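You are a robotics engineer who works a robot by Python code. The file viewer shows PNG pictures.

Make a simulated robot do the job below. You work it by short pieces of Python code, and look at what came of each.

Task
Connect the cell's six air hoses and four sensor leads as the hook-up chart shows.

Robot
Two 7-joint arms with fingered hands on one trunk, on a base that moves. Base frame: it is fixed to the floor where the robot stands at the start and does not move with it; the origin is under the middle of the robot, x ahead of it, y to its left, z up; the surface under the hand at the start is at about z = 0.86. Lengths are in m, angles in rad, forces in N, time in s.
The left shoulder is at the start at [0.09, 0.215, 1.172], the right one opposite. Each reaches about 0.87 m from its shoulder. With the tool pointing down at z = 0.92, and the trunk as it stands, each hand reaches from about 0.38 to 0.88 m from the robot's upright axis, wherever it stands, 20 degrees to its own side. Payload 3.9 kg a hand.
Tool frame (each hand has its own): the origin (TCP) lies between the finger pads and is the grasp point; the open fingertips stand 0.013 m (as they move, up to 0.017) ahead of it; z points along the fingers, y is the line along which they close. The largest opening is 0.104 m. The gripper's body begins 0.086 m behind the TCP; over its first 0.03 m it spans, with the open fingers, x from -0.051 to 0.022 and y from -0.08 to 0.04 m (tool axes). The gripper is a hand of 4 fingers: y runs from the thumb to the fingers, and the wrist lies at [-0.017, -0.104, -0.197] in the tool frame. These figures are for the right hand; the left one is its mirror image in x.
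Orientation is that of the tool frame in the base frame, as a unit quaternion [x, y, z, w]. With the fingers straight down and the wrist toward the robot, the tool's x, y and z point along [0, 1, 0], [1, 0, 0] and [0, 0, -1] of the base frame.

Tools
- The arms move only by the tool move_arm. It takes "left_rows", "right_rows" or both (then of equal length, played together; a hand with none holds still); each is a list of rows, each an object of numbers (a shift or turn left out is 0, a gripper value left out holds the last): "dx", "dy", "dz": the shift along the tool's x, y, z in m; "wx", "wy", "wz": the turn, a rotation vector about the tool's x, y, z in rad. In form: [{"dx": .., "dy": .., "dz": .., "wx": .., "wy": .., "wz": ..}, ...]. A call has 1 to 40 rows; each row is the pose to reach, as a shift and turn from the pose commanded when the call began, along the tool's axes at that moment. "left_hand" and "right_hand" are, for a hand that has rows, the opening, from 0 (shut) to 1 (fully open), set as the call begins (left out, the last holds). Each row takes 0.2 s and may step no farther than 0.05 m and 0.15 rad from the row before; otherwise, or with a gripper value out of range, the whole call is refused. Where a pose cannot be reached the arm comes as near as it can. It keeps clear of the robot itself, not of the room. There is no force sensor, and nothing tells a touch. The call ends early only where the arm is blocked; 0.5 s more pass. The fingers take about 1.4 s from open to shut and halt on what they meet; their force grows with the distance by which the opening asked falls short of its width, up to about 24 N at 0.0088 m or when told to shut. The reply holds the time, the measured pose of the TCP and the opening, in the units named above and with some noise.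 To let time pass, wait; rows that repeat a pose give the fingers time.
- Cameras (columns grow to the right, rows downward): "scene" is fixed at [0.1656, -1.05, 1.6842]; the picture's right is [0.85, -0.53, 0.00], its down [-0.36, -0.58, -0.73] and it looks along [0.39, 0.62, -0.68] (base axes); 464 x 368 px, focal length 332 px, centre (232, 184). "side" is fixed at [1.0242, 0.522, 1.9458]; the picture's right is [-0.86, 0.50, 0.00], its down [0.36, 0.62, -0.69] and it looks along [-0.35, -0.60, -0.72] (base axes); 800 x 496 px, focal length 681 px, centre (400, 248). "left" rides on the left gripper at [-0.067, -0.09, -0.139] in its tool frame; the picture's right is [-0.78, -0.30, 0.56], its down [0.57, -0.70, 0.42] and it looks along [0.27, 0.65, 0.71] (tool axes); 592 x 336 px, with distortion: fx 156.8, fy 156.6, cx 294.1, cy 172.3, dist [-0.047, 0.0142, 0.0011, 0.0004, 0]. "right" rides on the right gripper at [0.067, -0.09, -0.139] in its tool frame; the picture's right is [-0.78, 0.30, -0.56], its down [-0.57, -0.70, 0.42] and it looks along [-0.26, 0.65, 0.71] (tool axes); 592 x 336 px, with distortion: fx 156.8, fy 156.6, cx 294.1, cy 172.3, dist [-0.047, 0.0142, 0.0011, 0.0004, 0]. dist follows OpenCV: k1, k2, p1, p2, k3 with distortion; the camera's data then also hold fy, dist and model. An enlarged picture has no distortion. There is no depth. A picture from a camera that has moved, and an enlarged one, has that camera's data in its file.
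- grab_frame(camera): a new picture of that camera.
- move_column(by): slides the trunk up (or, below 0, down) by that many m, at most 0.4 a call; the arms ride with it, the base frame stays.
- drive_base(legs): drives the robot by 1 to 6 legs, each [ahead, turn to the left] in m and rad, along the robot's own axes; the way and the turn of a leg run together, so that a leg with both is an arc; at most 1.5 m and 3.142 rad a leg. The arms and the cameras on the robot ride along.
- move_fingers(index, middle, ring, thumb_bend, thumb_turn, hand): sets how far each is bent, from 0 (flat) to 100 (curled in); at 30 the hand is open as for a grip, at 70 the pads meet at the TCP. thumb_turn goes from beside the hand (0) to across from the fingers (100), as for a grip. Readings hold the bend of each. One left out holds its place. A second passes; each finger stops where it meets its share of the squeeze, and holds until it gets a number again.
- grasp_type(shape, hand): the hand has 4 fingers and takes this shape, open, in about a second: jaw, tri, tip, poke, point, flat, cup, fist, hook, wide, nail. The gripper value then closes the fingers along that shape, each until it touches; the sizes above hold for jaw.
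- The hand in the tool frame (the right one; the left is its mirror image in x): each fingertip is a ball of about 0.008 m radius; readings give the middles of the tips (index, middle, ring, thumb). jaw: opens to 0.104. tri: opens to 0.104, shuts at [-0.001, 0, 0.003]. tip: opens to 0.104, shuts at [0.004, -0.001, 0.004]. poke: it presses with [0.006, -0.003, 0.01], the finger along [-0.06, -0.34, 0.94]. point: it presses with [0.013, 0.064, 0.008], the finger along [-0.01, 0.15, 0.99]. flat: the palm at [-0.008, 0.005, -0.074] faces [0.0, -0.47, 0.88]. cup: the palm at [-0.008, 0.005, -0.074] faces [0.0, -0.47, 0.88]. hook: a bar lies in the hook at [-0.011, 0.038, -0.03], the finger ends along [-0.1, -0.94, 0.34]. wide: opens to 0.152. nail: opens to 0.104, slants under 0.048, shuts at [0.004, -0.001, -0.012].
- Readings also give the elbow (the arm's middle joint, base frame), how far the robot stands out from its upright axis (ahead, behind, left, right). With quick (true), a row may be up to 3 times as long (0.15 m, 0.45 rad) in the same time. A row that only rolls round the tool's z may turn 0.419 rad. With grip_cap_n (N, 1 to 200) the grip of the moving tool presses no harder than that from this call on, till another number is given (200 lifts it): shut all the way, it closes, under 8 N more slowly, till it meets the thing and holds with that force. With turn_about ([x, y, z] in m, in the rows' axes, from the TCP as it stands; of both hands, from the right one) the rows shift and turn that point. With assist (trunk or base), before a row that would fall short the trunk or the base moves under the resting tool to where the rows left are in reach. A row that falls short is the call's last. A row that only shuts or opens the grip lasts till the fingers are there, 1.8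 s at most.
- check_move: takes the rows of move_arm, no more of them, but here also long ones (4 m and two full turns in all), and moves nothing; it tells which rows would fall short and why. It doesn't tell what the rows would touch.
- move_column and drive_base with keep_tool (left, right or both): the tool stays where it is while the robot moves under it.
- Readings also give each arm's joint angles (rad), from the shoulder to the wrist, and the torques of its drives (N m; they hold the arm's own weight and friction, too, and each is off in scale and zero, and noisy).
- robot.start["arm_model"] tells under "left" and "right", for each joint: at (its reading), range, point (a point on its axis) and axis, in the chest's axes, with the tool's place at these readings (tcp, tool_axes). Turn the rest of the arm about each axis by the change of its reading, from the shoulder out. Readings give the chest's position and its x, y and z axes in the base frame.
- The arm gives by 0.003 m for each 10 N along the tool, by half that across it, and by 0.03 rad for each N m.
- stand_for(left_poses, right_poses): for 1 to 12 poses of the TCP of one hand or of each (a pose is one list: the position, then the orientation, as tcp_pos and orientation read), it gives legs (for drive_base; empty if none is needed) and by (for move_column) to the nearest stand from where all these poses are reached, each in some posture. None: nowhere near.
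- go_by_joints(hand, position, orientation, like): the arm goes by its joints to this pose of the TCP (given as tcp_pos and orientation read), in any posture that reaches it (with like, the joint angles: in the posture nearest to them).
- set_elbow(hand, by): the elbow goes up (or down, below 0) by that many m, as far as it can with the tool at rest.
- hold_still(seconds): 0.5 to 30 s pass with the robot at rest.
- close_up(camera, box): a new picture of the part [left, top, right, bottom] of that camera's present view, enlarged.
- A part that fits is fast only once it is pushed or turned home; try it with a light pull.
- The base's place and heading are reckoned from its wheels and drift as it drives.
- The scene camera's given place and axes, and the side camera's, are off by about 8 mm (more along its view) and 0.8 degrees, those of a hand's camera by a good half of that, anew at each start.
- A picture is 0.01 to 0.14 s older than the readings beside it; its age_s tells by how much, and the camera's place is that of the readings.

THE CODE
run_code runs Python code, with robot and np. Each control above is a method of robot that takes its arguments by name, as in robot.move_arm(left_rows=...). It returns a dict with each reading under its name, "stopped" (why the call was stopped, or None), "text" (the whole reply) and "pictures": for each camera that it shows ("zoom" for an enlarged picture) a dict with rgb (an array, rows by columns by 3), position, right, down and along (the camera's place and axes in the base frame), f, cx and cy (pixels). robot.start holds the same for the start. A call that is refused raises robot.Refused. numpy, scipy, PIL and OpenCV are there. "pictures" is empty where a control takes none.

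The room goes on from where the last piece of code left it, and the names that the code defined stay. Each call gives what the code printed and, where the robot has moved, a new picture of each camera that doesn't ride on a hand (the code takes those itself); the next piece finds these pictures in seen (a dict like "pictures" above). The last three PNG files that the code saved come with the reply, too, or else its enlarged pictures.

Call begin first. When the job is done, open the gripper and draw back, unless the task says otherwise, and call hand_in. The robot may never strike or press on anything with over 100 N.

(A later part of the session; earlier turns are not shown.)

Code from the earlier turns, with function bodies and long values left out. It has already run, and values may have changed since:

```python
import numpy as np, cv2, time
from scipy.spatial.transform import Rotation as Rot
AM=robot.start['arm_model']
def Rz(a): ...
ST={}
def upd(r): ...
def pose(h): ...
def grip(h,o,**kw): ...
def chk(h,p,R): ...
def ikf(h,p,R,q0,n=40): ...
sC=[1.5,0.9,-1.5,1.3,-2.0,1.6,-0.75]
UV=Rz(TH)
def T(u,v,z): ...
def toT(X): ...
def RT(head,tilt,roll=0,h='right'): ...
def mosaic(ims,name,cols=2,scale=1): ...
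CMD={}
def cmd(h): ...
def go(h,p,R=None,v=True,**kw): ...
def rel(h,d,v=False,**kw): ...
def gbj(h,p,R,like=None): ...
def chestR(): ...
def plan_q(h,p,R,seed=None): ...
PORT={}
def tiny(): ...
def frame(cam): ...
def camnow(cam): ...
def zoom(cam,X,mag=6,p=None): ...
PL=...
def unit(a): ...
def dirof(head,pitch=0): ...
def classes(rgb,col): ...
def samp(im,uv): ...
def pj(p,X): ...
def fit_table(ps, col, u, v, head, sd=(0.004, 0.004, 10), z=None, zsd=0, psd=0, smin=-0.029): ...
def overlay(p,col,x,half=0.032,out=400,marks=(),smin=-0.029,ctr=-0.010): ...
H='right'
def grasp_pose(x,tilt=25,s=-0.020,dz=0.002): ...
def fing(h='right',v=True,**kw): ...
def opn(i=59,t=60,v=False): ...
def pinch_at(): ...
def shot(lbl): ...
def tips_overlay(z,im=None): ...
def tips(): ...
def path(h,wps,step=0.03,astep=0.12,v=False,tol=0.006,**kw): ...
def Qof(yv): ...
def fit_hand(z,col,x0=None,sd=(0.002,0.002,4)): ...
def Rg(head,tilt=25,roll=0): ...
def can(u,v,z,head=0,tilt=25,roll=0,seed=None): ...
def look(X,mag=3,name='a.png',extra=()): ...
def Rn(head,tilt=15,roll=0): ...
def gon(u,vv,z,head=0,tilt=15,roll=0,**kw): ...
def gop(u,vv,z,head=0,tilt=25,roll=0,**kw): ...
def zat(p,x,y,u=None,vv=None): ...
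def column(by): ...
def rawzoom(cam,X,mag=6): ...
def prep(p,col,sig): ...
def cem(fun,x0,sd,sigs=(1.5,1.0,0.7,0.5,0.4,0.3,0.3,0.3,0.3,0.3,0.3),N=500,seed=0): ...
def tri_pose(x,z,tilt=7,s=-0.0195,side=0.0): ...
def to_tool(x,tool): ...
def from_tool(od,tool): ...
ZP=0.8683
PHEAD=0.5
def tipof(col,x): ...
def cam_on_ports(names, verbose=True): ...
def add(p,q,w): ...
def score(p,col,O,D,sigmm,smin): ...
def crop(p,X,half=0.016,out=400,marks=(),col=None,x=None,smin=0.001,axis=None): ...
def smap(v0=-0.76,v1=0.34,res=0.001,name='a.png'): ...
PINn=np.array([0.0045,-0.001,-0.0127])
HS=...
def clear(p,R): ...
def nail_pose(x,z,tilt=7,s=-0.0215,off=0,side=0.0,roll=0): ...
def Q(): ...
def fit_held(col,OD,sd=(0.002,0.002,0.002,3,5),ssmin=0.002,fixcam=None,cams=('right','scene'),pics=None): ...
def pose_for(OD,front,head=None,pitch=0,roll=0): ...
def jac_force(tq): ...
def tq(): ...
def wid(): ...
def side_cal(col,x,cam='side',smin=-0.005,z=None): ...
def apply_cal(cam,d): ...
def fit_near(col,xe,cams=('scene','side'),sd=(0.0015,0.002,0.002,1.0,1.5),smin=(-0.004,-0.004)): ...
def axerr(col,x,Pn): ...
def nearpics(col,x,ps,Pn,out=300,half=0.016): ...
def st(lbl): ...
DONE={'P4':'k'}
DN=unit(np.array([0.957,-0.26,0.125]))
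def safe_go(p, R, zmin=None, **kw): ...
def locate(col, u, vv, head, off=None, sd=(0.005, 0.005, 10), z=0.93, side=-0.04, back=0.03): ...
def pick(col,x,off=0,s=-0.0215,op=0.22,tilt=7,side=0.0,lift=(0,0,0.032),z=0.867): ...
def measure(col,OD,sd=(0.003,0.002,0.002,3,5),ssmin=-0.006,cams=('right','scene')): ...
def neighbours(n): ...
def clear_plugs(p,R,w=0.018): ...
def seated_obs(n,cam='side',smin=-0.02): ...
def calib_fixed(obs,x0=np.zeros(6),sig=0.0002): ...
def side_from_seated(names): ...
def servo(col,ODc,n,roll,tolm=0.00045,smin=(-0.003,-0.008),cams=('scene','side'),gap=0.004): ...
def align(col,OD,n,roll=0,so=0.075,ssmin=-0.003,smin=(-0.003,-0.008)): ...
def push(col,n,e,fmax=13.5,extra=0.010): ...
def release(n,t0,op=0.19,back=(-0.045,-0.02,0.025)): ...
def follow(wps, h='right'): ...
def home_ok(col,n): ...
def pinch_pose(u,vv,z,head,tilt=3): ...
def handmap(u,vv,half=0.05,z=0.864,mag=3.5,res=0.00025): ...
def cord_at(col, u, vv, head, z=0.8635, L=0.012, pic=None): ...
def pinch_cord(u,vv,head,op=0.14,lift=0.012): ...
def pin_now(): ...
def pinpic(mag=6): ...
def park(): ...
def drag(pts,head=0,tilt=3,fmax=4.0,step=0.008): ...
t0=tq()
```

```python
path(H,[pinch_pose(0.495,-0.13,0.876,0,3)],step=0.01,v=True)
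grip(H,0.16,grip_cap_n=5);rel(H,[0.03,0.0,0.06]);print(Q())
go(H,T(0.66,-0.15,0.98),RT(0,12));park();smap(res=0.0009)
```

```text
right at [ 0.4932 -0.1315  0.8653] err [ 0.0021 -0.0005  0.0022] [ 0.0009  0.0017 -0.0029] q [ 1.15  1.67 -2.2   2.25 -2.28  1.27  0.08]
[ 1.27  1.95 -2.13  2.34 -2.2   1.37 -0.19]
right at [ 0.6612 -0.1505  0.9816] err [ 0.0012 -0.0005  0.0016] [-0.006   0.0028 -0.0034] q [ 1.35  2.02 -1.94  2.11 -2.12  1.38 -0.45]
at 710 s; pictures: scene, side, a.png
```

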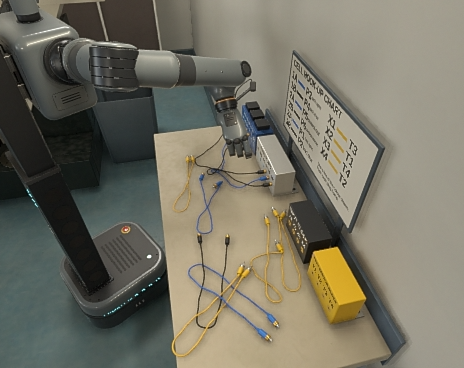

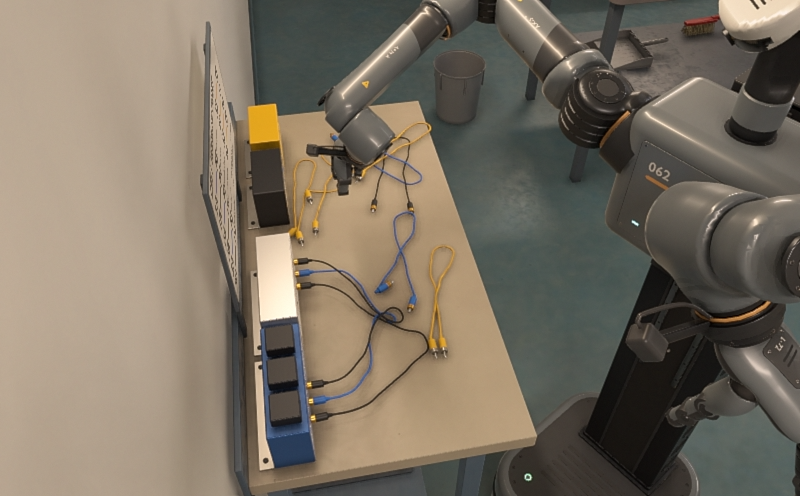

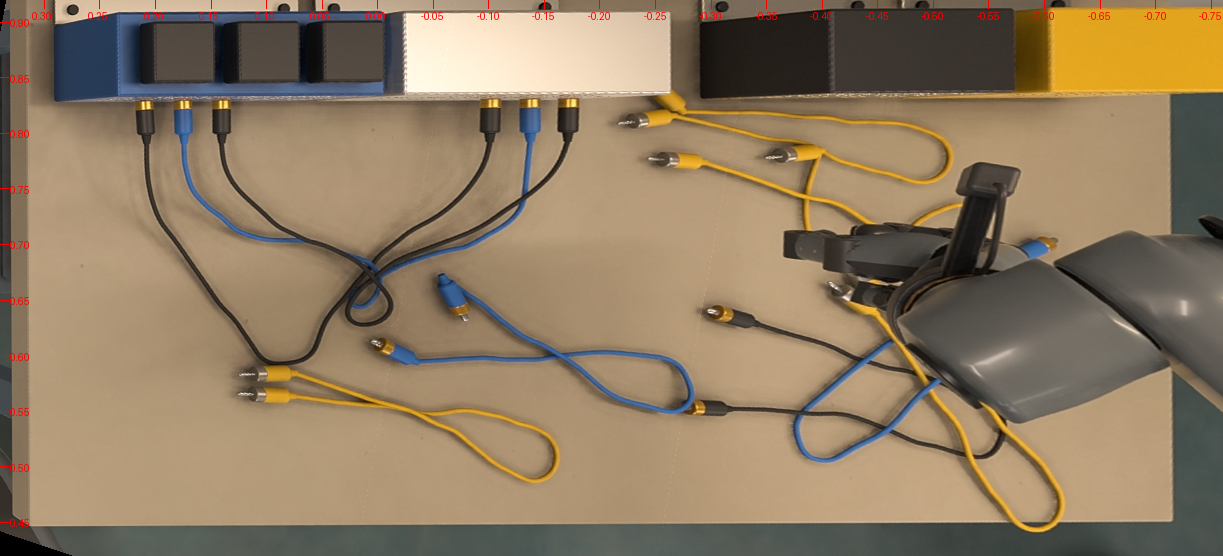

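```python
def audit(names=None,pic=True):
    ims=[]
    for n in (names or DONE):
        x=np.r_[PORT[n]-0.0003*toT(dirof(PHEAD)),PHEAD,0];d,sc,z=side_cal(DONE[n],x,'side',-0.02);print(n,np.round(toT(d)*1e3,2),round(sc,2))
        ims.append(crop(z,UV@(PORT[n]+[-0.008,0,0]),0.016,220,marks=[UV@PORT[n]]))
    if pic: mosaic(ims,'a.png',cols=6)
audit()
```

```text
P4 [-0.06  0.05 -0.04] 0.78
1B [-0.25 -0.79  0.45] 0.76
P5 [-0.16 -0.36  0.32] 0.81
2A [ 0.14 -0.4   0.25] 0.81
P6 [-0.11 -0.   -0.  ] 0.82
2B [ 0.13 -0.01  0.01] 0.8
at 710 s; pictures: a.png
```

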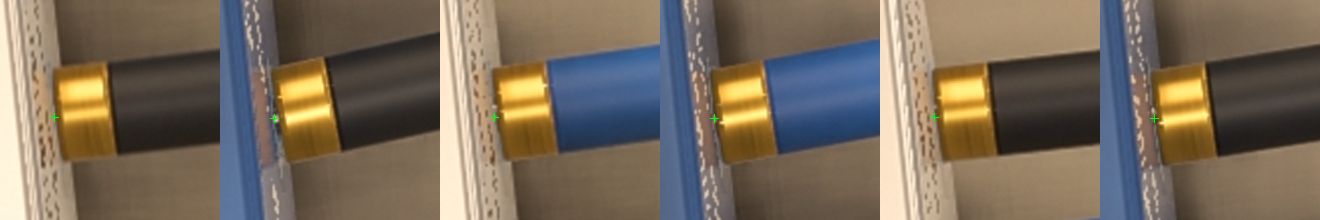

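```python
OD0=(np.array([0.0232,-0.008,-0.0085]),unit(np.array([0.945,-0.29,0.16])))
for n in ('P3','P2','P1'):
    for ro in (-18,-22,-25,-28):
        a=pose_for(OD0,PORT[n],roll=ro);print(n,ro,clear(*a),clear_plugs(*a),'cam',toT(a[0]+a[1]@HS[17,:3]))
xk=np.array([0.612,-0.005,ZP,60,0]);print(chk(H,*nail_pose(xk,0.93,off=12))[:100])
x1,z1=locate('b',0.612,-0.005,60,off=12,back=0.02,side=-0.02)
mosaic([z1,overlay(z1,'b',x1,out=336)],'a.png')
```

```text
P3 -18 (0.0018, 10) (-0.0008, 1, 'P4') cam [0.8759 0.0816 1.0201]
P3 -22 (0.0018, 10) (0.0015, 1, 'P4') cam [0.8758 0.0896 1.0115]
P3 -25 (0.0018, 10) (0.003, 20, 'P4') cam [0.8758 0.0952 1.0046]
P3 -28 (-0.0005, 17) (0.0044, 20, 'P4') cam [0.8757 0.1005 0.9975]
P2 -18 (0.0018, 10) (0.0236, 1, 'P4') cam [0.8756 0.1155 1.0201]
P2 -22 (0.0018, 10) (0.0254, 1, 'P4') cam [0.8755 0.1235 1.0115]
P2 -25 (0.0018, 10) (0.0269, 1, 'P4') cam [0.8755 0.1291 1.0046]
P2 -28 (-0.0005, 17) (0.0284, 1, 'P4') cam [0.8754 0.1344 0.9975]
P1 -18 (0.0018, 10) (0.0563, 1, 'P4') cam [0.8753 0.1494 1.0201]
P1 -22 (0.0018, 10) (0.0487, 12, '2B') cam [0.8752 0.1574 1.0115]
P1 -25 (0.0018, 10) (0.0426, 12, '2B') cam [0.8752 0.163  1.0046]
P1 -28 (-0.0005, 17) (0.0365, 12, '2B') cam [0.8751 0.1683 0.9975]
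every row is in reach
right fingertips at the last pose, as now bent (base frame): [[0.572, -0.237, 
right SHORT [ 0.0268 -0.0252  0.1552] [-0.0027  0.0028 -0.252 ] at [ 0.6361 -0.0769  1.0718] [1.408, 2.498, -1.752, 2.512, -2.194, 1.121, -1.237]
Traceback (most recent call last):
  File "code107", line 7, in <module>
    x1,z1=locate('b',0.612,-0.005,60,off=12,back=0.02,side=-0.02)
          ~~~~~~^^^^^^^^^^^^^^^^^^^^^^^^^^^^^^^^^^^^^^^^^^^^^^^^^
Short
at 712 s; pictures: scene, side
```

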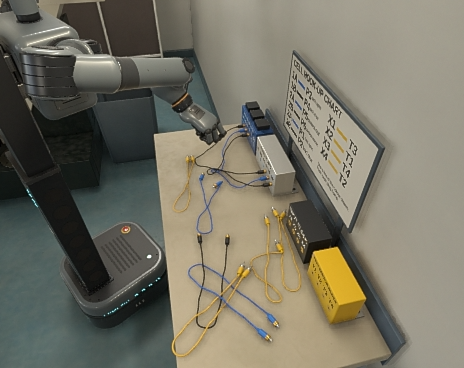

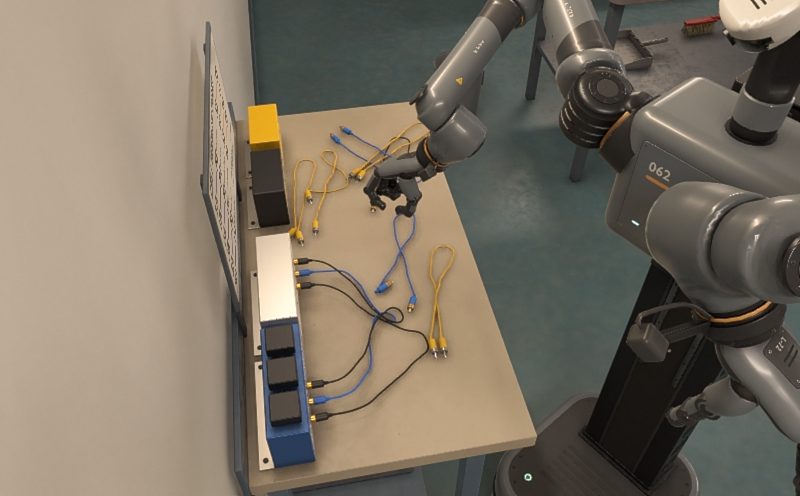

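```python
def safe_go(p,R,zmin=None,**kw):
    p0,R0=cmd(H)
    if np.linalg.norm((p-p0)[:2])>0.04 or np.linalg.norm(Rot.from_matrix(R0.T@R).as_rotvec())>0.3:
        zc=max(p[2],0.935 if zmin is None else zmin)
        if p0[2]>zc: return path(H,[(np.r_[p[:2],zc],R),(p,R)],**kw)
        return path(H,[(np.r_[p0[:2],zc],R0),(np.r_[p[:2],zc],R),(p,R)],**kw)
    return go(H,p,R,v=False,**kw)
gbj(H,T(0.66,-0.06,1.02),RT(40,12))
x1,z1=locate('b',0.612,-0.005,60,off=12,back=0.02,side=-0.02)
mosaic([z1,overlay(z1,'b',x1,out=336)],'a.png');print(chk(H,*nail_pose(x1,0.867,off=12))[:100])
```

```text
right gbj [ 0.6599 -0.0597  1.02  ] (array([-0.0001,  0.0003,  0.    ]), array([0.0005, 0.0024, 0.0009])) [1.384, 2.175, -1.84, 2.389, -2.316, 1.196, -0.911]
located [ 0.6111 -0.0025  0.8683 65.061   0.    ] 0.98 [ 1.15  1.97 -2.01  2.42 -2.86  0.98 -0.67]
every row is in reach
right fingertips at the last pose, as now bent (base frame): [[0.573, -0.235,
at 715 s; pictures: scene, side, a.png
```

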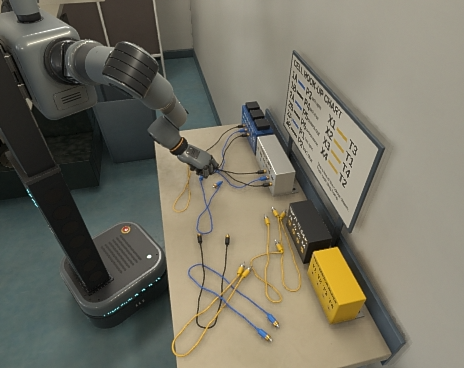

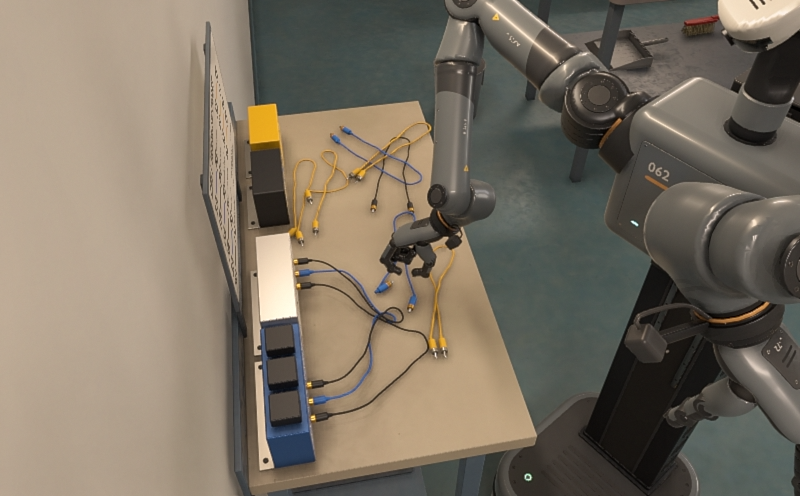

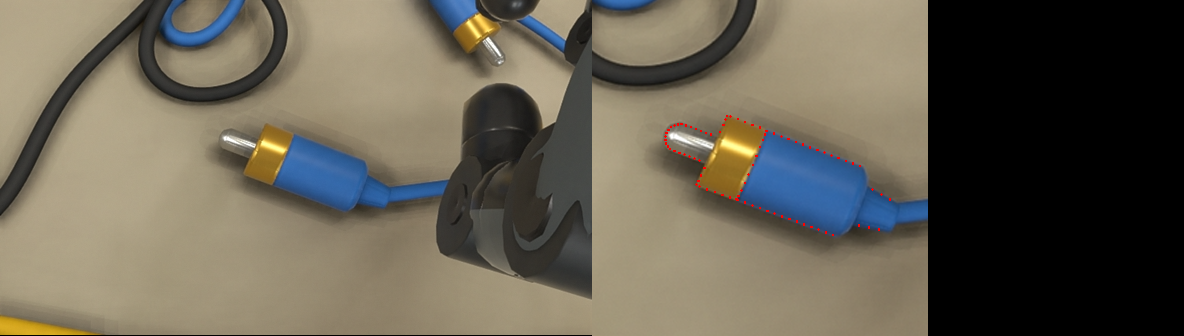

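```python
OD=pick('b',x1,off=13,tilt=10,s=-0.0215,op=0.21)
if OD is not None:
    path(H,[pose_for(OD,[0.64,-0.0,0.95],55),pose_for(OD,[0.72,-0.02,0.97],20),pose_for(OD,[0.75,-0.035,0.95],-10)],step=0.015,astep=0.08);print(Q(),wid())
    OD,ims=measure('b',OD,ssmin=-0.010,sd=(0.003,0.003,0.003,6,5));mosaic(ims,'b.png')
    a=pose_for(OD,PORT['P3'],roll=-23);print(clear(*a),clear_plugs(*a),plan_q(H,*a)[:3])
    ODc,e=align('b',OD,'P3',roll=-23,so=0.06)
```

```text
right SHORT [0.0012 0.0007 0.0089] [-0.0014  0.0077 -0.0054] at [ 0.6033 -0.0237  0.8686] [-0.339, 1.651, -0.468, 2.29, -2.871, 1.045, -0.908]
Traceback (most recent call last):
  File "code109", line 2, in <module>
    OD=pick('b',x1,off=13,tilt=10,s=-0.0215,op=0.21)
Short
at 719 s; pictures: scene, side
```

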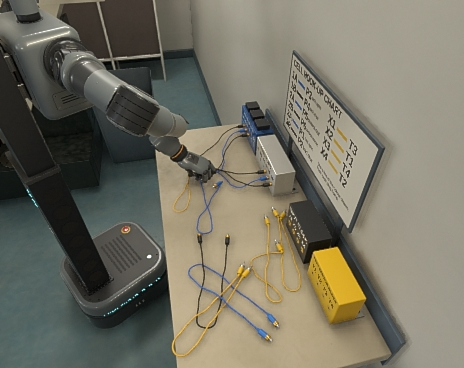

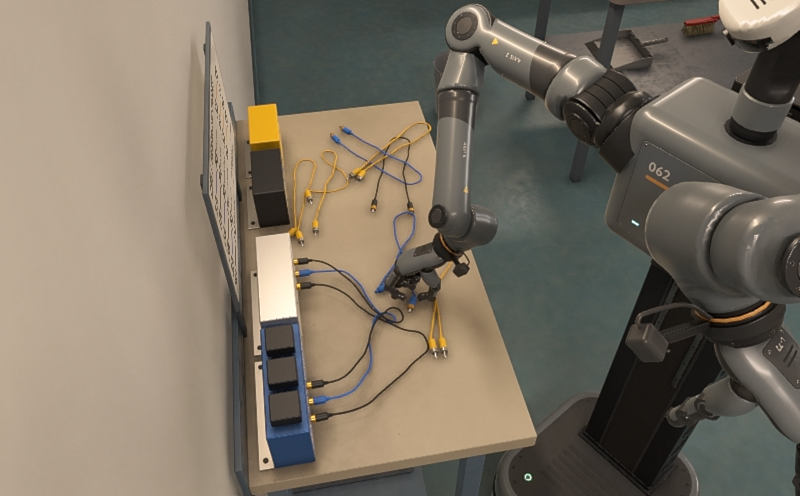

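```python
CMD[H]=pose(H)
go(H,T(0.64,-0.02,0.95),RT(35,10),tol=0.012)
go(H,T(0.68,-0.02,1.06),RT(15,10),tol=0.012)
column(-0.10)
p,R=T(0.68,-0.03,0.97),RT(30,10);gbj(H,p,R,plan_q(H,p,R,sC)[0])
for off,tl in ((13,10),(8,10),(8,5)): print(off,tl,plan_q(H,*nail_pose(x1,0.867,off=off,tilt=tl))[:3])
```

```text
right at [ 0.6388 -0.0228  0.9504] err [-0.0012 -0.0028  0.0004] [0.0014 0.004  0.0021] q [-0.18  1.66 -0.29  2.28 -2.42  1.48 -0.74]
right at [ 0.681  -0.0207  1.0603] err [ 0.001  -0.0007  0.0003] [-0.0002  0.0063 -0.001 ] q [ 0.03  1.67 -0.11  2.14 -2.08  1.83 -0.71]
column [-0.655, 0.285] (array([ 0.0007, -0.0006,  0.0012]), array([-0.0018,  0.0037,  0.0028]))
right gbj [ 0.6804 -0.0299  0.9693] (array([ 0.0004,  0.0001, -0.0007]), array([ 0.0026, -0.0037,  0.0005])) [1.105, 2.035, -1.326, 2.297, -2.033, 1.447, -0.841]
13 10 (array([ 0.5155,  2.0622, -1.2157,  2.5133, -2.6733,  0.9652, -0.8016]), np.float64(0.0033298095818696), np.float64(0.0))
8 10 (array([ 0.5115,  2.0287, -1.1915,  2.5133, -2.6288,  1.0459, -0.7566]), np.float64(0.0006000809851410419), np.float64(0.0))
8 5 (array([ 0.5765,  1.99  , -1.2146,  2.4899, -2.5382,  1.1263, -0.8701]), np.float64(3.4416600392551096e-14), np.float64(0.023364338580248667))
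at 726 s; pictures: scene, side
```

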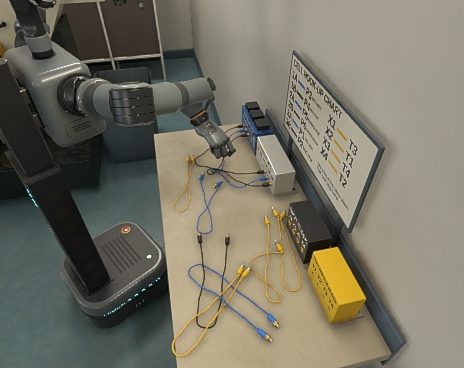

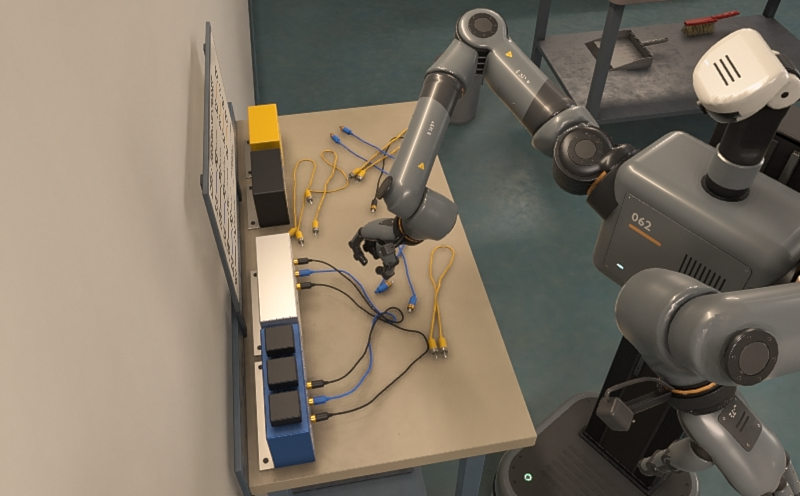

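```python
import inspect, os
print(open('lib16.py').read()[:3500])
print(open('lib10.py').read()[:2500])
smap(-0.72,0.32,0.001)
```

```text
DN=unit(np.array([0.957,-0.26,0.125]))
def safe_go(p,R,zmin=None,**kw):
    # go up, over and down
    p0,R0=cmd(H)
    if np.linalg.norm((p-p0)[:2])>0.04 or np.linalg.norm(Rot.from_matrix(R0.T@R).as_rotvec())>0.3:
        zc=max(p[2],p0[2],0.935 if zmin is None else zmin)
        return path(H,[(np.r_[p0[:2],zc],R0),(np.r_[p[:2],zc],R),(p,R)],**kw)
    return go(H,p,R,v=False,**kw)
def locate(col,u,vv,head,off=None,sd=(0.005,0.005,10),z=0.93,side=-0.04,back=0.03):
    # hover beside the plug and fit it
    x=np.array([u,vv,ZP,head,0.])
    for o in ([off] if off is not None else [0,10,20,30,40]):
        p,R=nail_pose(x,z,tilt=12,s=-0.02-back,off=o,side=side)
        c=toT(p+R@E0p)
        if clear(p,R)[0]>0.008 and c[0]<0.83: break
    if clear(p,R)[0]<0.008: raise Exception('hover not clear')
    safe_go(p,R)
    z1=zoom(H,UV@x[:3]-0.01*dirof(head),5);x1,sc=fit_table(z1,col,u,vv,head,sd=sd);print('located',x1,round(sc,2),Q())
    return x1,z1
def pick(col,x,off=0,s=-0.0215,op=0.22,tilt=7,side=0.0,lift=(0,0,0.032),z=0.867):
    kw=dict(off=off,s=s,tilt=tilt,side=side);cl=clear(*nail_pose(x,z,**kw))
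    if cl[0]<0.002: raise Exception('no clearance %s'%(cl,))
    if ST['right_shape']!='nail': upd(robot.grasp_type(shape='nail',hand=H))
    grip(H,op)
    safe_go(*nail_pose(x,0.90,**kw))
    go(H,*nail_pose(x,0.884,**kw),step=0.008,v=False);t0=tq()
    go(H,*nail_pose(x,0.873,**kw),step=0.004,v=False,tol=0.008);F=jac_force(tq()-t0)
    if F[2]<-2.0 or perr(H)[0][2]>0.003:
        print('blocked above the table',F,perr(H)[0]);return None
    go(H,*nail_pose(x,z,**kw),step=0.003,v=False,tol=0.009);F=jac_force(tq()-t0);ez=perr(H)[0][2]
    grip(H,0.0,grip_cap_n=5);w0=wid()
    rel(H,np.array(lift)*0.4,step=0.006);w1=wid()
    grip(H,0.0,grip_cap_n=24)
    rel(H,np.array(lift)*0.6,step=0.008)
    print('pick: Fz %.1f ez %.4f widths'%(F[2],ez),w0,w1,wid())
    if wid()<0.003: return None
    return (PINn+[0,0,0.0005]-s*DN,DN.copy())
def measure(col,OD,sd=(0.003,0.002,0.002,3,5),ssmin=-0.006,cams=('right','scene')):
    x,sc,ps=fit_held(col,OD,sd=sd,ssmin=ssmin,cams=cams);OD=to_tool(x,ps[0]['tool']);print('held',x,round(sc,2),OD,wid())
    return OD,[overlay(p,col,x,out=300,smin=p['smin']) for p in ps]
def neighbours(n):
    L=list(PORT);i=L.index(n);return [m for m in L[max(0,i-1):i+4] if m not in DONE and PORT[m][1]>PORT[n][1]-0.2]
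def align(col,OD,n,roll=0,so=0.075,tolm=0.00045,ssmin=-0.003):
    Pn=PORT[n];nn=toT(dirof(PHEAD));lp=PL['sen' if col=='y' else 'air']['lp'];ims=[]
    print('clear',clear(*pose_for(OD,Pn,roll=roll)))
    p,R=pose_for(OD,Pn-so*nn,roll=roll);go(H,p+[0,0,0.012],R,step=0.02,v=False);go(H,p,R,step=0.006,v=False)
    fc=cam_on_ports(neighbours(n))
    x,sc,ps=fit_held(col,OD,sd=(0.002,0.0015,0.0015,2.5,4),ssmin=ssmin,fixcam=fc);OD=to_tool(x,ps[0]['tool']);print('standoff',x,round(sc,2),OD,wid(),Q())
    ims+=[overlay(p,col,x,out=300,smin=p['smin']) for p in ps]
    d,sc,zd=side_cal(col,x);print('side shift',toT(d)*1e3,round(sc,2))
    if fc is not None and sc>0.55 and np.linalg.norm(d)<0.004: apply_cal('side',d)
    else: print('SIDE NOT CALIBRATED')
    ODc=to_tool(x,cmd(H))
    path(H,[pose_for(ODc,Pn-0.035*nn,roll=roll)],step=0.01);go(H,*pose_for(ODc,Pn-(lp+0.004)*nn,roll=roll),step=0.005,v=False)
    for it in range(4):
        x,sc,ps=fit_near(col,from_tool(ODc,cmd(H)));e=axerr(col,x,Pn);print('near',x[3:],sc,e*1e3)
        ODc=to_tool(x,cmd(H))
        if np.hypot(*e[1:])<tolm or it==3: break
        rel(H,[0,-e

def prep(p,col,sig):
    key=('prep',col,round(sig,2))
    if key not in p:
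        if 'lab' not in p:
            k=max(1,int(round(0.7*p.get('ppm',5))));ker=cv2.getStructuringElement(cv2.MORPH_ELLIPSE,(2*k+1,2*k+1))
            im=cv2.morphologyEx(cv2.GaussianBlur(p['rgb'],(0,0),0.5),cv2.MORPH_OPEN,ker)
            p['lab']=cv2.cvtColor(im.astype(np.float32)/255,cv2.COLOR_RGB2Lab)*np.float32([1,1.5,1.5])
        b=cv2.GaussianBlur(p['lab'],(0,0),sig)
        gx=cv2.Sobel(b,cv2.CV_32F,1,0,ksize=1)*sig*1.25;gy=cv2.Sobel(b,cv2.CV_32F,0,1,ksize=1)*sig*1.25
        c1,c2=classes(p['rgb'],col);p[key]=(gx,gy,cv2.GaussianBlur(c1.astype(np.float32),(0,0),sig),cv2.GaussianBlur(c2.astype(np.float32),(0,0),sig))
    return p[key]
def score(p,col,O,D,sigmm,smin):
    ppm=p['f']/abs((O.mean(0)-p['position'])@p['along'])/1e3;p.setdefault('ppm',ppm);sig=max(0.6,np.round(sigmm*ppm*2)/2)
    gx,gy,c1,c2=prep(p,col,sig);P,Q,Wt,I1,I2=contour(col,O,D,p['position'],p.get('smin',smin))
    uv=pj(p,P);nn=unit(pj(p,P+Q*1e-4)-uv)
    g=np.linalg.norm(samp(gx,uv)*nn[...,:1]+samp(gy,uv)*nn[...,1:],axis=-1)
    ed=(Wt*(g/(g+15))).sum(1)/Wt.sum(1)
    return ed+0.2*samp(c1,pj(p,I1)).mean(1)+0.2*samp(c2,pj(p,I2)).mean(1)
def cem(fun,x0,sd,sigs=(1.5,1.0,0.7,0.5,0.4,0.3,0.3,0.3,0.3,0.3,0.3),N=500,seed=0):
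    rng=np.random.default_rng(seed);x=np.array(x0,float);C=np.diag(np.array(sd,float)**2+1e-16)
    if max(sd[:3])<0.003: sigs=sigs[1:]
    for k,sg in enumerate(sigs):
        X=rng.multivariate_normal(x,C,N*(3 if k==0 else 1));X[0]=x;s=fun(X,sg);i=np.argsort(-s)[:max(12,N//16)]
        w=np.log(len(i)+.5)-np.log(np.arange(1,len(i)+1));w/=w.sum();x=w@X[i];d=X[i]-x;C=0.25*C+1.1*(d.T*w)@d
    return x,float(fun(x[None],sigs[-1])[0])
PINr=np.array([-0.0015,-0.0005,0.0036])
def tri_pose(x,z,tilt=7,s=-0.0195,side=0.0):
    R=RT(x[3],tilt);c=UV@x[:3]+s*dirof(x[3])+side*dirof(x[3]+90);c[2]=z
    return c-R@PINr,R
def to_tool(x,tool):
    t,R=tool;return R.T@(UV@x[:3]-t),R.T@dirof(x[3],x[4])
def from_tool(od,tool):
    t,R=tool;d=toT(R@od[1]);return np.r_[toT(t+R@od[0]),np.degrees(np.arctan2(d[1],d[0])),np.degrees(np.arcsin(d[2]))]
at 726 s; pictures: a.png
```

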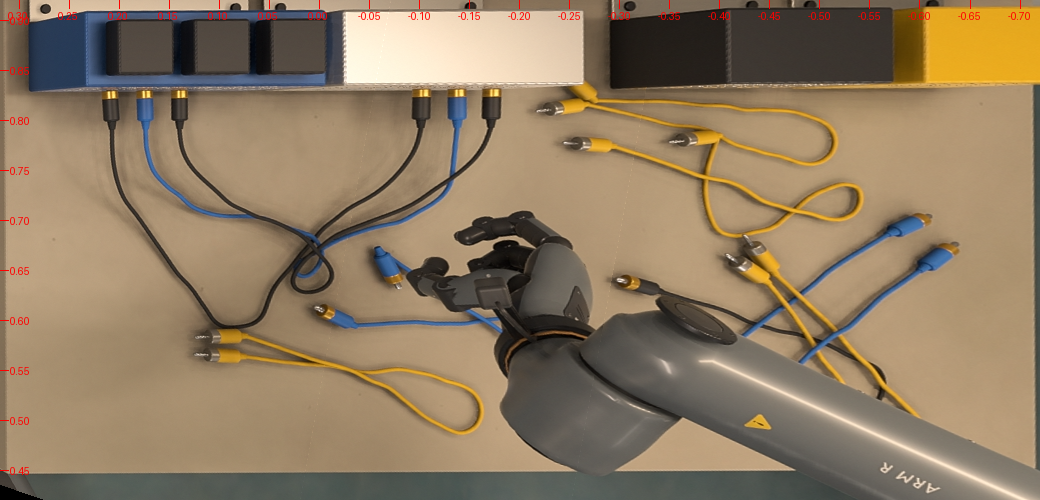

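```python
print(ST['chest position'])
column(0.055)
print(ST['chest position'])
x1=np.array([0.6111,-0.0025,0.8683,65.06,0])
for off in (4,8,12):
  for tilt in (5,7,9):
    p,R=nail_pose(x1,0.867,off=off,s=-0.021,tilt=tilt);q,e,m,_=plan_q(H,p,R);print(off,tilt,np.round(q,2),round(e,4),round(m,2))
ODn=(PINn+[0,0,0.0005]+0.021*DN,DN.copy())
for n,r in (('P3',-23),('1A',-22),('1A',-15),('3A',25)):
    p,R=pose_for(ODn,PORT[n],roll=r);q,e,m,_=plan_q(H,p,R,sC);print(n,r,np.round(q,2),round(e,4),round(m,2),clear(p,R),clear_plugs(p,R))
print(np.array(AM[H]['range']))
tiny()
```

```text
[0.1744, 0.0953, 1.2008]
column [-0.71, 0.23] (array([-0.0004,  0.0004, -0.0007]), array([ 0.0026, -0.0037,  0.0005]))
[0.1743, 0.096, 1.2575]
4 5 [ 0.65  1.77 -1.41  2.36 -2.68  1.21 -0.74] 0.0 0.15
4 7 [ 0.61  1.79 -1.39  2.37 -2.71  1.19 -0.7 ] 0.0 0.14
4 9 [ 0.56  1.8  -1.36  2.38 -2.75  1.16 -0.67] 0.0 0.11
8 5 [ 0.59  1.8  -1.37  2.37 -2.71  1.16 -0.79] 0.0 0.14
8 7 [ 0.55  1.81 -1.34  2.38 -2.75  1.14 -0.75] 0.0 0.12
8 9 [ 0.5   1.82 -1.31  2.39 -2.78  1.11 -0.71] 0.0 0.08
12 5 [ 0.54  1.82 -1.32  2.38 -2.74  1.11 -0.83] 0.0 0.12
12 7 [ 0.49  1.83 -1.29  2.39 -2.78  1.08 -0.79] 0.0 0.08
12 9 [ 0.44  1.84 -1.26  2.4  -2.82  1.05 -0.75] 0.0 0.05
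P3 -23 [ 1.31  1.02 -1.97  1.06 -1.82  1.72 -0.39] 0.0 0.28 (0.0015, 10) (0.0015, 1, 'P4')
1A -22 [ 1.15  0.25 -0.84  0.43 -2.86  2.01 -0.59] 0.0388 0.0 (0.0093, 6) (0.0009, 1, '1B')
1A -15 [ 1.31  0.12 -0.91  0.03 -2.7   1.89 -0.64] 0.0315 0.0 (0.0098, 6) (-0.0031, 1, '1B')
3A 25 [ 1.14  1.18 -1.47  1.23 -1.56  1.36 -0.47] 0.0 0.65 (0.004, 8) (0.0037, 22, '2B')
[[-1.1519  2.9671]
 [-0.4014  2.5656]
 [-2.5656  2.5656]
 [ 0.0349  2.5133]
 [-2.8623  2.8623]
 [-2.0071  2.0071]
 [-3.002   3.002 ]]
at 727 s; pictures: scene, side, n.png
```

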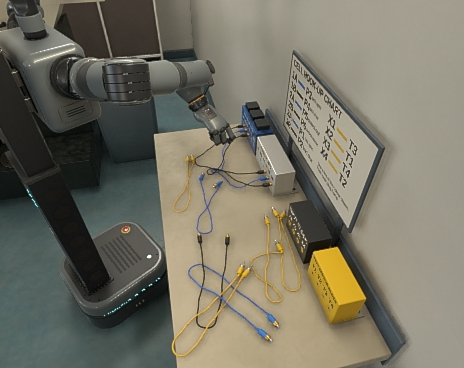

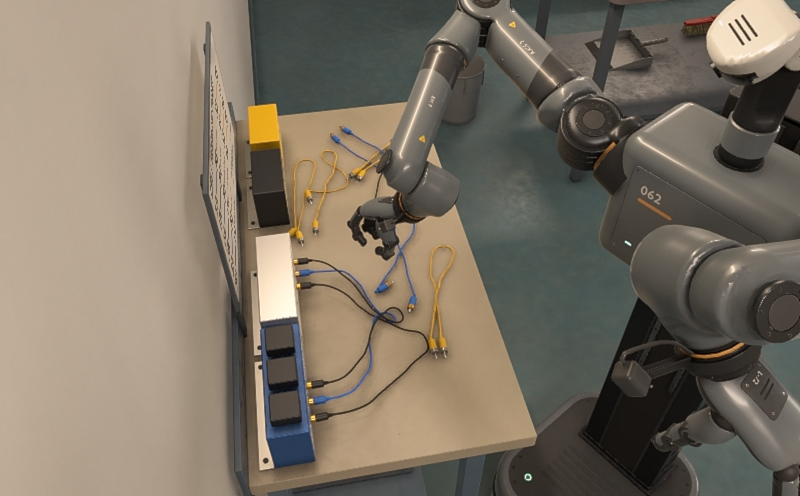

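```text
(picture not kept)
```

```python
def plan_from(p,R,db=(0,0),dth=0,dz=0,seed=None):
    # base moved by db (table frame) and turned by dth about its own axis
    b0=T(0.13,0.15,0);Rr=Rz(dth);C=Rr@chestR();c=b0+Rr@(np.array(ST['chest position'])-b0)+T(db[0],db[1],dz)
    return ikf(H,C.T@(p-c),C.T@R,sC if seed is None else seed,n=60)
print({k:ST[k] for k in ST if 'base' in k})
for dz in (0,-0.05,-0.1,-0.15):
  for db,dth in (((0,0),0),((0,0),10),((0,0),20),((0.05,0.03),0),((0.05,0.03),10),((0.04,0.07),20),((0.07,0.04),10)):
    p,R=pose_for(ODn,PORT['1A']+[0.008,0,0],roll=-22);q,e,m,_=plan_from(p,R,db,dth,dz);print(dz,db,dth,np.round(q,2),round(e,4),round(m,2))
```

```text
{}
0 (0, 0) 0 [ 1.13  0.24 -0.72  0.43 -2.86  2.01 -0.6 ] 0.0581 0.0
0 (0, 0) 10 [ 1.19  0.4  -1.11  0.27 -2.5   2.01 -0.57] 0.0892 0.0
0 (0, 0) 20 [ 1.26  0.69 -1.97  0.48 -1.55  1.9  -0.42] 0.0 0.1
0 (0.05, 0.03) 0 [ 1.29  0.09 -1.76  0.04 -1.89  1.96 -0.59] 0.0003 0.01
0 (0.05, 0.03) 10 [ 1.38  0.58 -2.06  0.69 -1.46  1.9  -0.27] 0.0 0.11
0 (0.04, 0.07) 20 [ 1.33  1.01 -2.03  1.06 -1.51  1.81 -0.16] 0.0 0.19
0 (0.07, 0.04) 10 [ 1.41  0.64 -2.09  0.86 -1.42  1.87 -0.17] 0.0 0.14
-0.05 (0, 0) 0 [ 1.24  0.29 -0.9   0.43 -2.79  2.01 -0.63] 0.0303 0.0
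-0.05 (0, 0) 10 [ 1.33  0.34 -1.82  0.11 -1.81  2.01 -0.65] 0.0 0.0
-0.05 (0, 0) 20 [ 1.4   0.8  -2.07  0.68 -1.46  1.93 -0.38] 0.0 0.08
-0.05 (0.05, 0.03) 0 [ 1.48  0.32 -2.07  0.48 -1.49  1.99 -0.42] 0.0 0.01
-0.05 (0.05, 0.03) 10 [ 1.51  0.67 -2.13  0.85 -1.39  1.92 -0.25] 0.0 0.09
-0.05 (0.04, 0.07) 20 [ 1.46  1.1  -2.1   1.18 -1.48  1.86 -0.15] 0.0 0.14
-0.05 (0.07, 0.04) 10 [ 1.54  0.72 -2.15  1.   -1.36  1.9  -0.16] 0.0 0.11
-0.1 (0, 0) 0 [ 1.37  0.34 -1.11  0.43 -2.54  2.01 -0.63] 0.0218 0.0
-0.1 (0, 0) 10 [ 1.5   0.52 -2.1   0.43 -1.49  2.01 -0.54] 0.0085 0.0
-0.1 (0, 0) 20 [ 1.53  0.88 -2.15  0.81 -1.42  1.97 -0.37] 0.0 0.04
-0.1 (0.05, 0.03) 0 [ 1.62  0.4  -2.17  0.64 -1.36  2.01 -0.4 ] 0.0005 0.0
-0.1 (0.05, 0.03) 10 [ 1.64  0.73 -2.19  0.96 -1.33  1.95 -0.25] 0.0 0.05
-0.1 (0.04, 0.07) 20 [ 1.6   1.17 -2.16  1.27 -1.46  1.92 -0.17] 0.0 0.09
-0.1 (0.07, 0.04) 10 [ 1.67  0.78 -2.2   1.1  -1.31  1.93 -0.17] 0.0 0.07
-0.15 (0, 0) 0 [ 1.5   0.23 -1.19  0.18 -2.52  2.01 -0.77] 0.1207 0.0
-0.15 (0, 0) 10 [ 1.63  0.58 -2.21  0.56 -1.38  2.01 -0.53] 0.0168 0.0
-0.15 (0, 0) 20 [ 1.66  0.94 -2.22  0.89 -1.38  2.01 -0.39] 0.0016 0.0
-0.15 (0.05, 0.03) 0 [ 1.75  0.45 -2.25  0.74 -1.27  2.01 -0.41] 0.0072 0.0
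-0.15 (0.05, 0.03) 10 [ 1.76  0.78 -2.25  1.03 -1.29  1.99 -0.27] 0.0 0.02
-0.15 (0.04, 0.07) 20 [ 1.75  1.22 -2.23  1.33 -1.44  1.98 -0.2 ] 0.0 0.03
-0.15 (0.07, 0.04) 10 [ 1.8   0.83 -2.26  1.16 -1.27  1.97 -0.2 ] 0.0 0.03
at 727 s; pictures: none, as the robot has not moved
```

```python
x1,z1=locate('b',0.6111,-0.0025,65,off=0,back=0.0,side=-0.02,sd=(0.003,0.003,5))
im0=overlay(z1,'b',x1,out=300)
OD=pick('b',x1,off=8,tilt=8,s=-0.021,op=0.21)
print(OD,Q())
if OD is not None:
    OD,ims=measure('b',OD,ssmin=-0.010,sd=(0.003,0.003,0.003,6,5));mosaic([im0]+ims,'a.png',cols=3)
```

```text
located [ 0.6117 -0.003   0.8683 65.1393  0.    ] 0.89 [ 0.9   2.01 -1.55  2.47 -2.58  1.11 -0.72]
pick: Fz -4.4 ez 0.0011 widths 0.012 0.0088 0.0056
(array([ 0.0246, -0.0065, -0.0096]), array([ 0.9574, -0.2601,  0.1251])) [ 0.82  1.93 -1.56  2.46 -2.7   1.1  -0.77]
held [ 0.6073 -0.0051  0.8919 82.5913 -2.6308] 0.54 (array([ 0.0192, -0.0054, -0.0024]), array([ 0.9134, -0.3666,  0.1769])) 0.0056
at 736 s; pictures: scene, side, a.png
```

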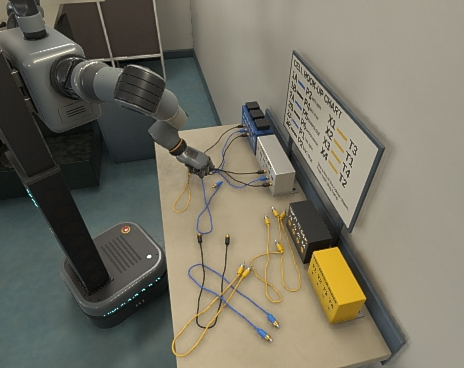

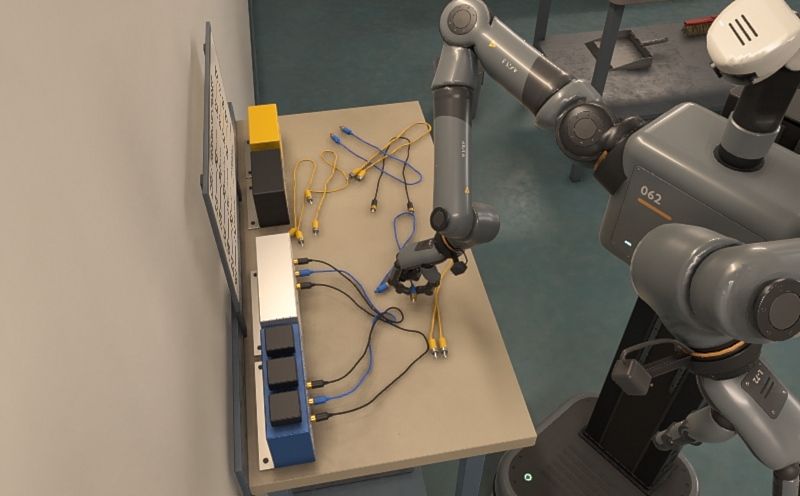

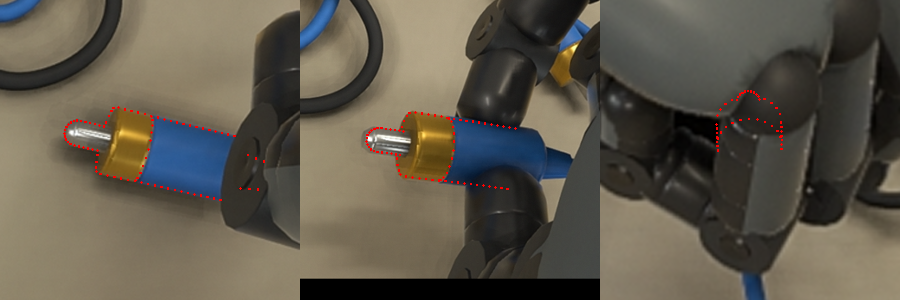

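```python
OD0=(PINn+[0,0,0.0005]+0.021*DN,DN.copy())
path(H,[pose_for(OD0,[0.615,-0.01,0.93],65),pose_for(OD0,[0.68,-0.035,0.95],30),pose_for(OD0,[0.745,-0.039,0.925],0,roll=-23)],step=0.015,astep=0.08)
OD,ims=measure('b',OD0,ssmin=-0.010,sd=(0.003,0.003,0.003,6,5),cams=('right','scene','side'));mosaic(ims,'a.png',cols=3)
print(clear(*pose_for(OD,PORT['P3'],roll=-23)),clear_plugs(*pose_for(OD,PORT['P3'],roll=-23)),Q())
```

```text
held [ 0.7448 -0.0387  0.9239  0.2105 -1.5156] 0.59 (array([ 0.0239, -0.008 , -0.0087]), array([ 0.9509, -0.2718,  0.148 ])) 0.0055
(0.0024, 10) (0.0019, 20, 'P4') [ 1.14  1.25 -1.63  1.52 -1.99  1.96 -0.19]
at 741 s; pictures: scene, side, a.png
```

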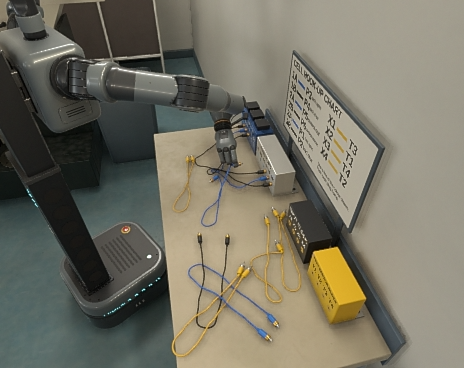

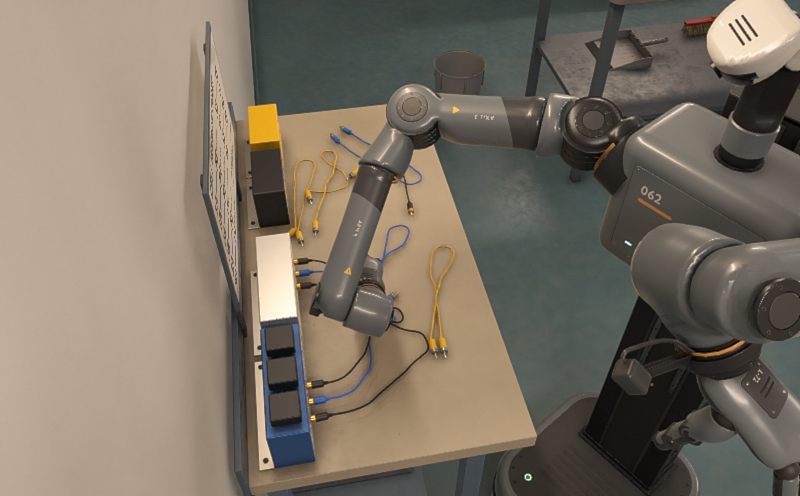

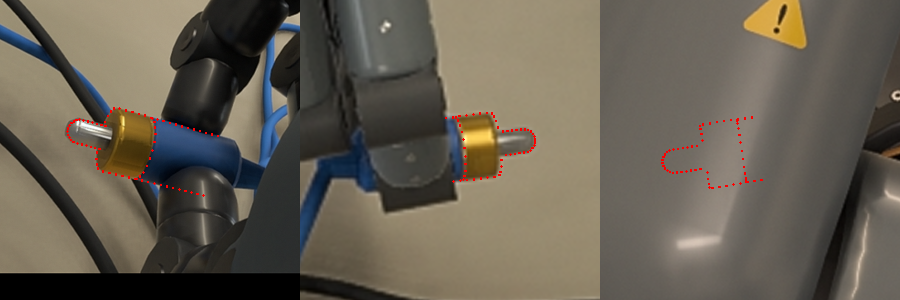

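```python
OD,ims=measure('b',OD,ssmin=-0.008,sd=(0.002,0.002,0.002,2,3),cams=('right','scene'))
n='P3';roll=-23;nn=toT(dirof(PHEAD));Pn=PORT[n]
path(H,[pose_for(OD,Pn-0.06*nn+[0,0,0.008],roll=roll),pose_for(OD,Pn-0.03*nn,roll=roll)],step=0.008)
fc=cam_on_ports(['P1','P2','P3'])
x,sc,ps=fit_held('b',OD,sd=(0.002,0.0015,0.0015,1.5,2),ssmin=-0.008,fixcam=fc);print(x,sc,axerr('b',x,Pn)*1e3,Q())
zz=fc(zoom(H,UV@Pn,3))
mosaic([overlay(p,'b',x,out=400,smin=p['smin']) for p in ps]+[crop(zz,UV@Pn,0.045,400,marks=[UV@PORT[k] for k in ('P1','P2','P3')],col='b',x=x)],'a.png',cols=3)
```

```text
held [ 0.7449 -0.0389  0.9238  0.4287 -1.4875] 0.82 (array([ 0.0239, -0.0079, -0.0085]), array([ 0.9503, -0.2749,  0.1462])) 0.0055
[ 0.8002 -0.0397  0.9015  0.2506  0.7184] 0.7037611283285611 [-21.0005  -0.9868   0.543 ] [ 1.15  1.13 -1.66  1.24 -2.02  1.86 -0.3 ]
Traceback (most recent call last):
  File "code122", line 6, in <module>
    zz=fc(zoom(H,UV@Pn,3))
TypeError: 'NoneType' object is not callable
at 743 s; pictures: scene, side, 1086_zoom.png, 1087_zoom.png, 1088_zoom.png
```

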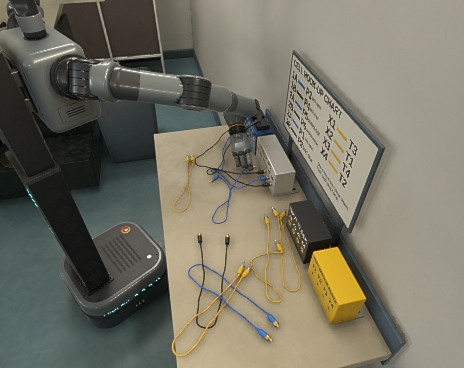

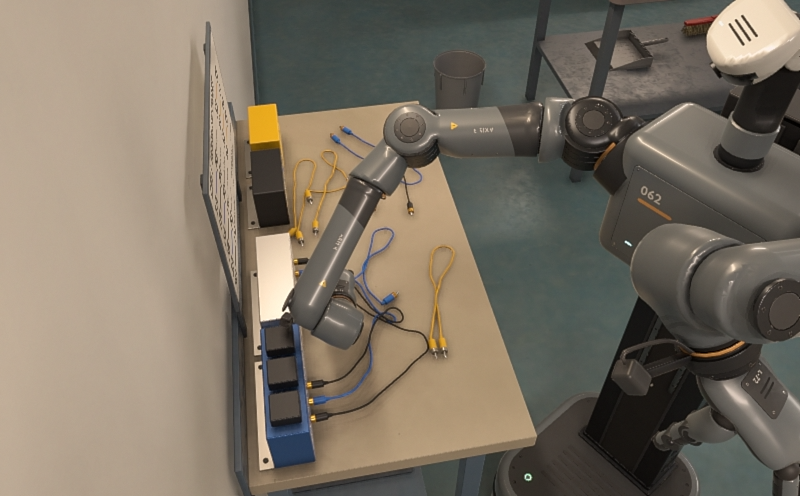

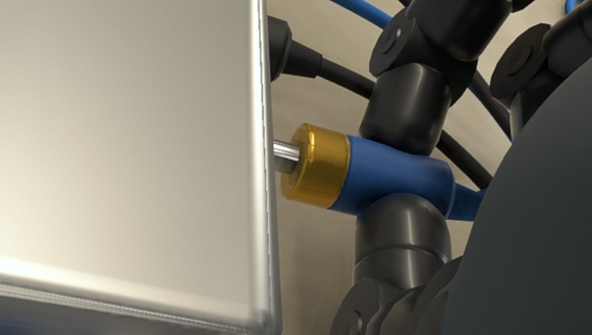

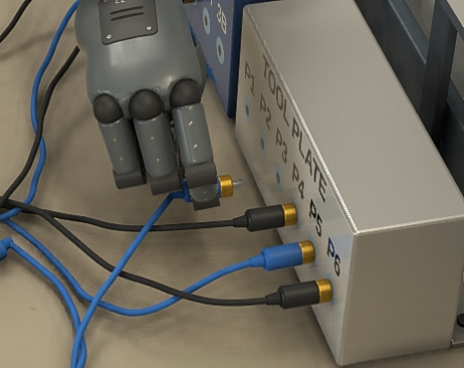

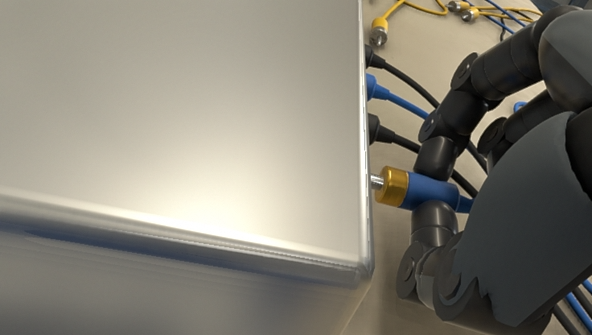

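```python
src='''
def servo1(col,ODc,n,cam='scene',smin=-0.006,tolm=0.00035,its=4):
    # one fixed camera: corrects only across its line of sight
    Pn=PORT[n];nn=toT(dirof(PHEAD));lp=PL['sen' if col=='y' else 'air']['lp']
    for it in range(its):
        xe=from_tool(ODc,cmd(H));d,sc,z=side_cal(col,xe,cam,smin)
        V=toT(unit(UV@Pn-z['position']));w=unit(V-(V@nn)*nn);d=toT(d);d=d-V*(d@w)/(V@w)
        x=xe.copy();x[:3]+=d;ODc=to_tool(x,cmd(H));e=axerr(col,x,Pn);print('near1',round(sc,2),np.round(d*1e3,2),np.round(e*1e3,2))
        if np.hypot(*e[1:])<tolm or it==its-1: break
        rel(H,[0,-0.8*e[1],-0.8*e[2]])
    return ODc,e,nearpics(col,x,[z],Pn)
def align1(col,OD,n,roll,ties,so=0.075,ssmin=-0.008):
    Pn=PORT[n];nn=toT(dirof(PHEAD));lp=PL['sen' if col=='y' else 'air']['lp'];ims=[]
    print('clear',clear(*pose_for(OD,Pn,roll=roll)),clear_plugs(*pose_for(OD,Pn,roll=roll)))
    go(H,*pose_for(OD,Pn-so*nn,roll=roll),step=0.008,v=False)
    fc=cam_on_ports(ties)
    x,sc,ps=fit_held(col,OD,sd=(0.002,0.0015,0.0015,1.5,2),ssmin=ssmin,fixcam=fc);OD=to_tool(x,ps[0]['tool']);print('standoff',x,round(sc,2),OD,wid(),Q())
    ims+=[overlay(p,col,x,out=300,smin=p['smin']) for p in ps[:2]]
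    ODc=to_tool(x,cmd(H))
    path(H,[pose_for(ODc,Pn-0.035*nn,roll=roll)],step=0.01);go(H,*pose_for(ODc,Pn-(lp+0.004)*nn,roll=roll),step=0.005,v=False)
    ODc,e,i2=servo1(col,ODc,n);mosaic(ims+i2+[crop(zoom('side',UV@Pn),UV@Pn,0.06,300,marks=[UV@Pn])],'a.png',cols=4)
    return ODc,e
'''
open('lib21.py','w').write(src);exec(src)
ODc,e=align1('b',OD,'P3',-23,['P1','P2','P3'],so=0.08)
```

```text
clear (0.0021, 10) (0.0022, 20, 'P4')
ports ['P3'] shift [ 0.0001  0.0001 -0.    ] [-0.      0.0001  0.0001] res 0.00
standoff [ 0.7506 -0.0404  0.9014  0.4161  0.0638] 0.84 (array([ 0.0241, -0.0078, -0.0082]), array([ 0.9506, -0.2744,  0.1452])) 0.0055 [ 1.13  1.21 -1.67  1.46 -1.99  1.9  -0.16]
near1 0.64 [-0.99  0.27  0.31] [-4.98  0.28  0.31]
near1 0.64 [0.19 0.34 0.38] [-4.79  0.4   0.44]
near1 0.64 [ 0.08 -0.24 -0.27] [-4.71 -0.16 -0.18]
at 749 s; pictures: scene, side, a.png
```

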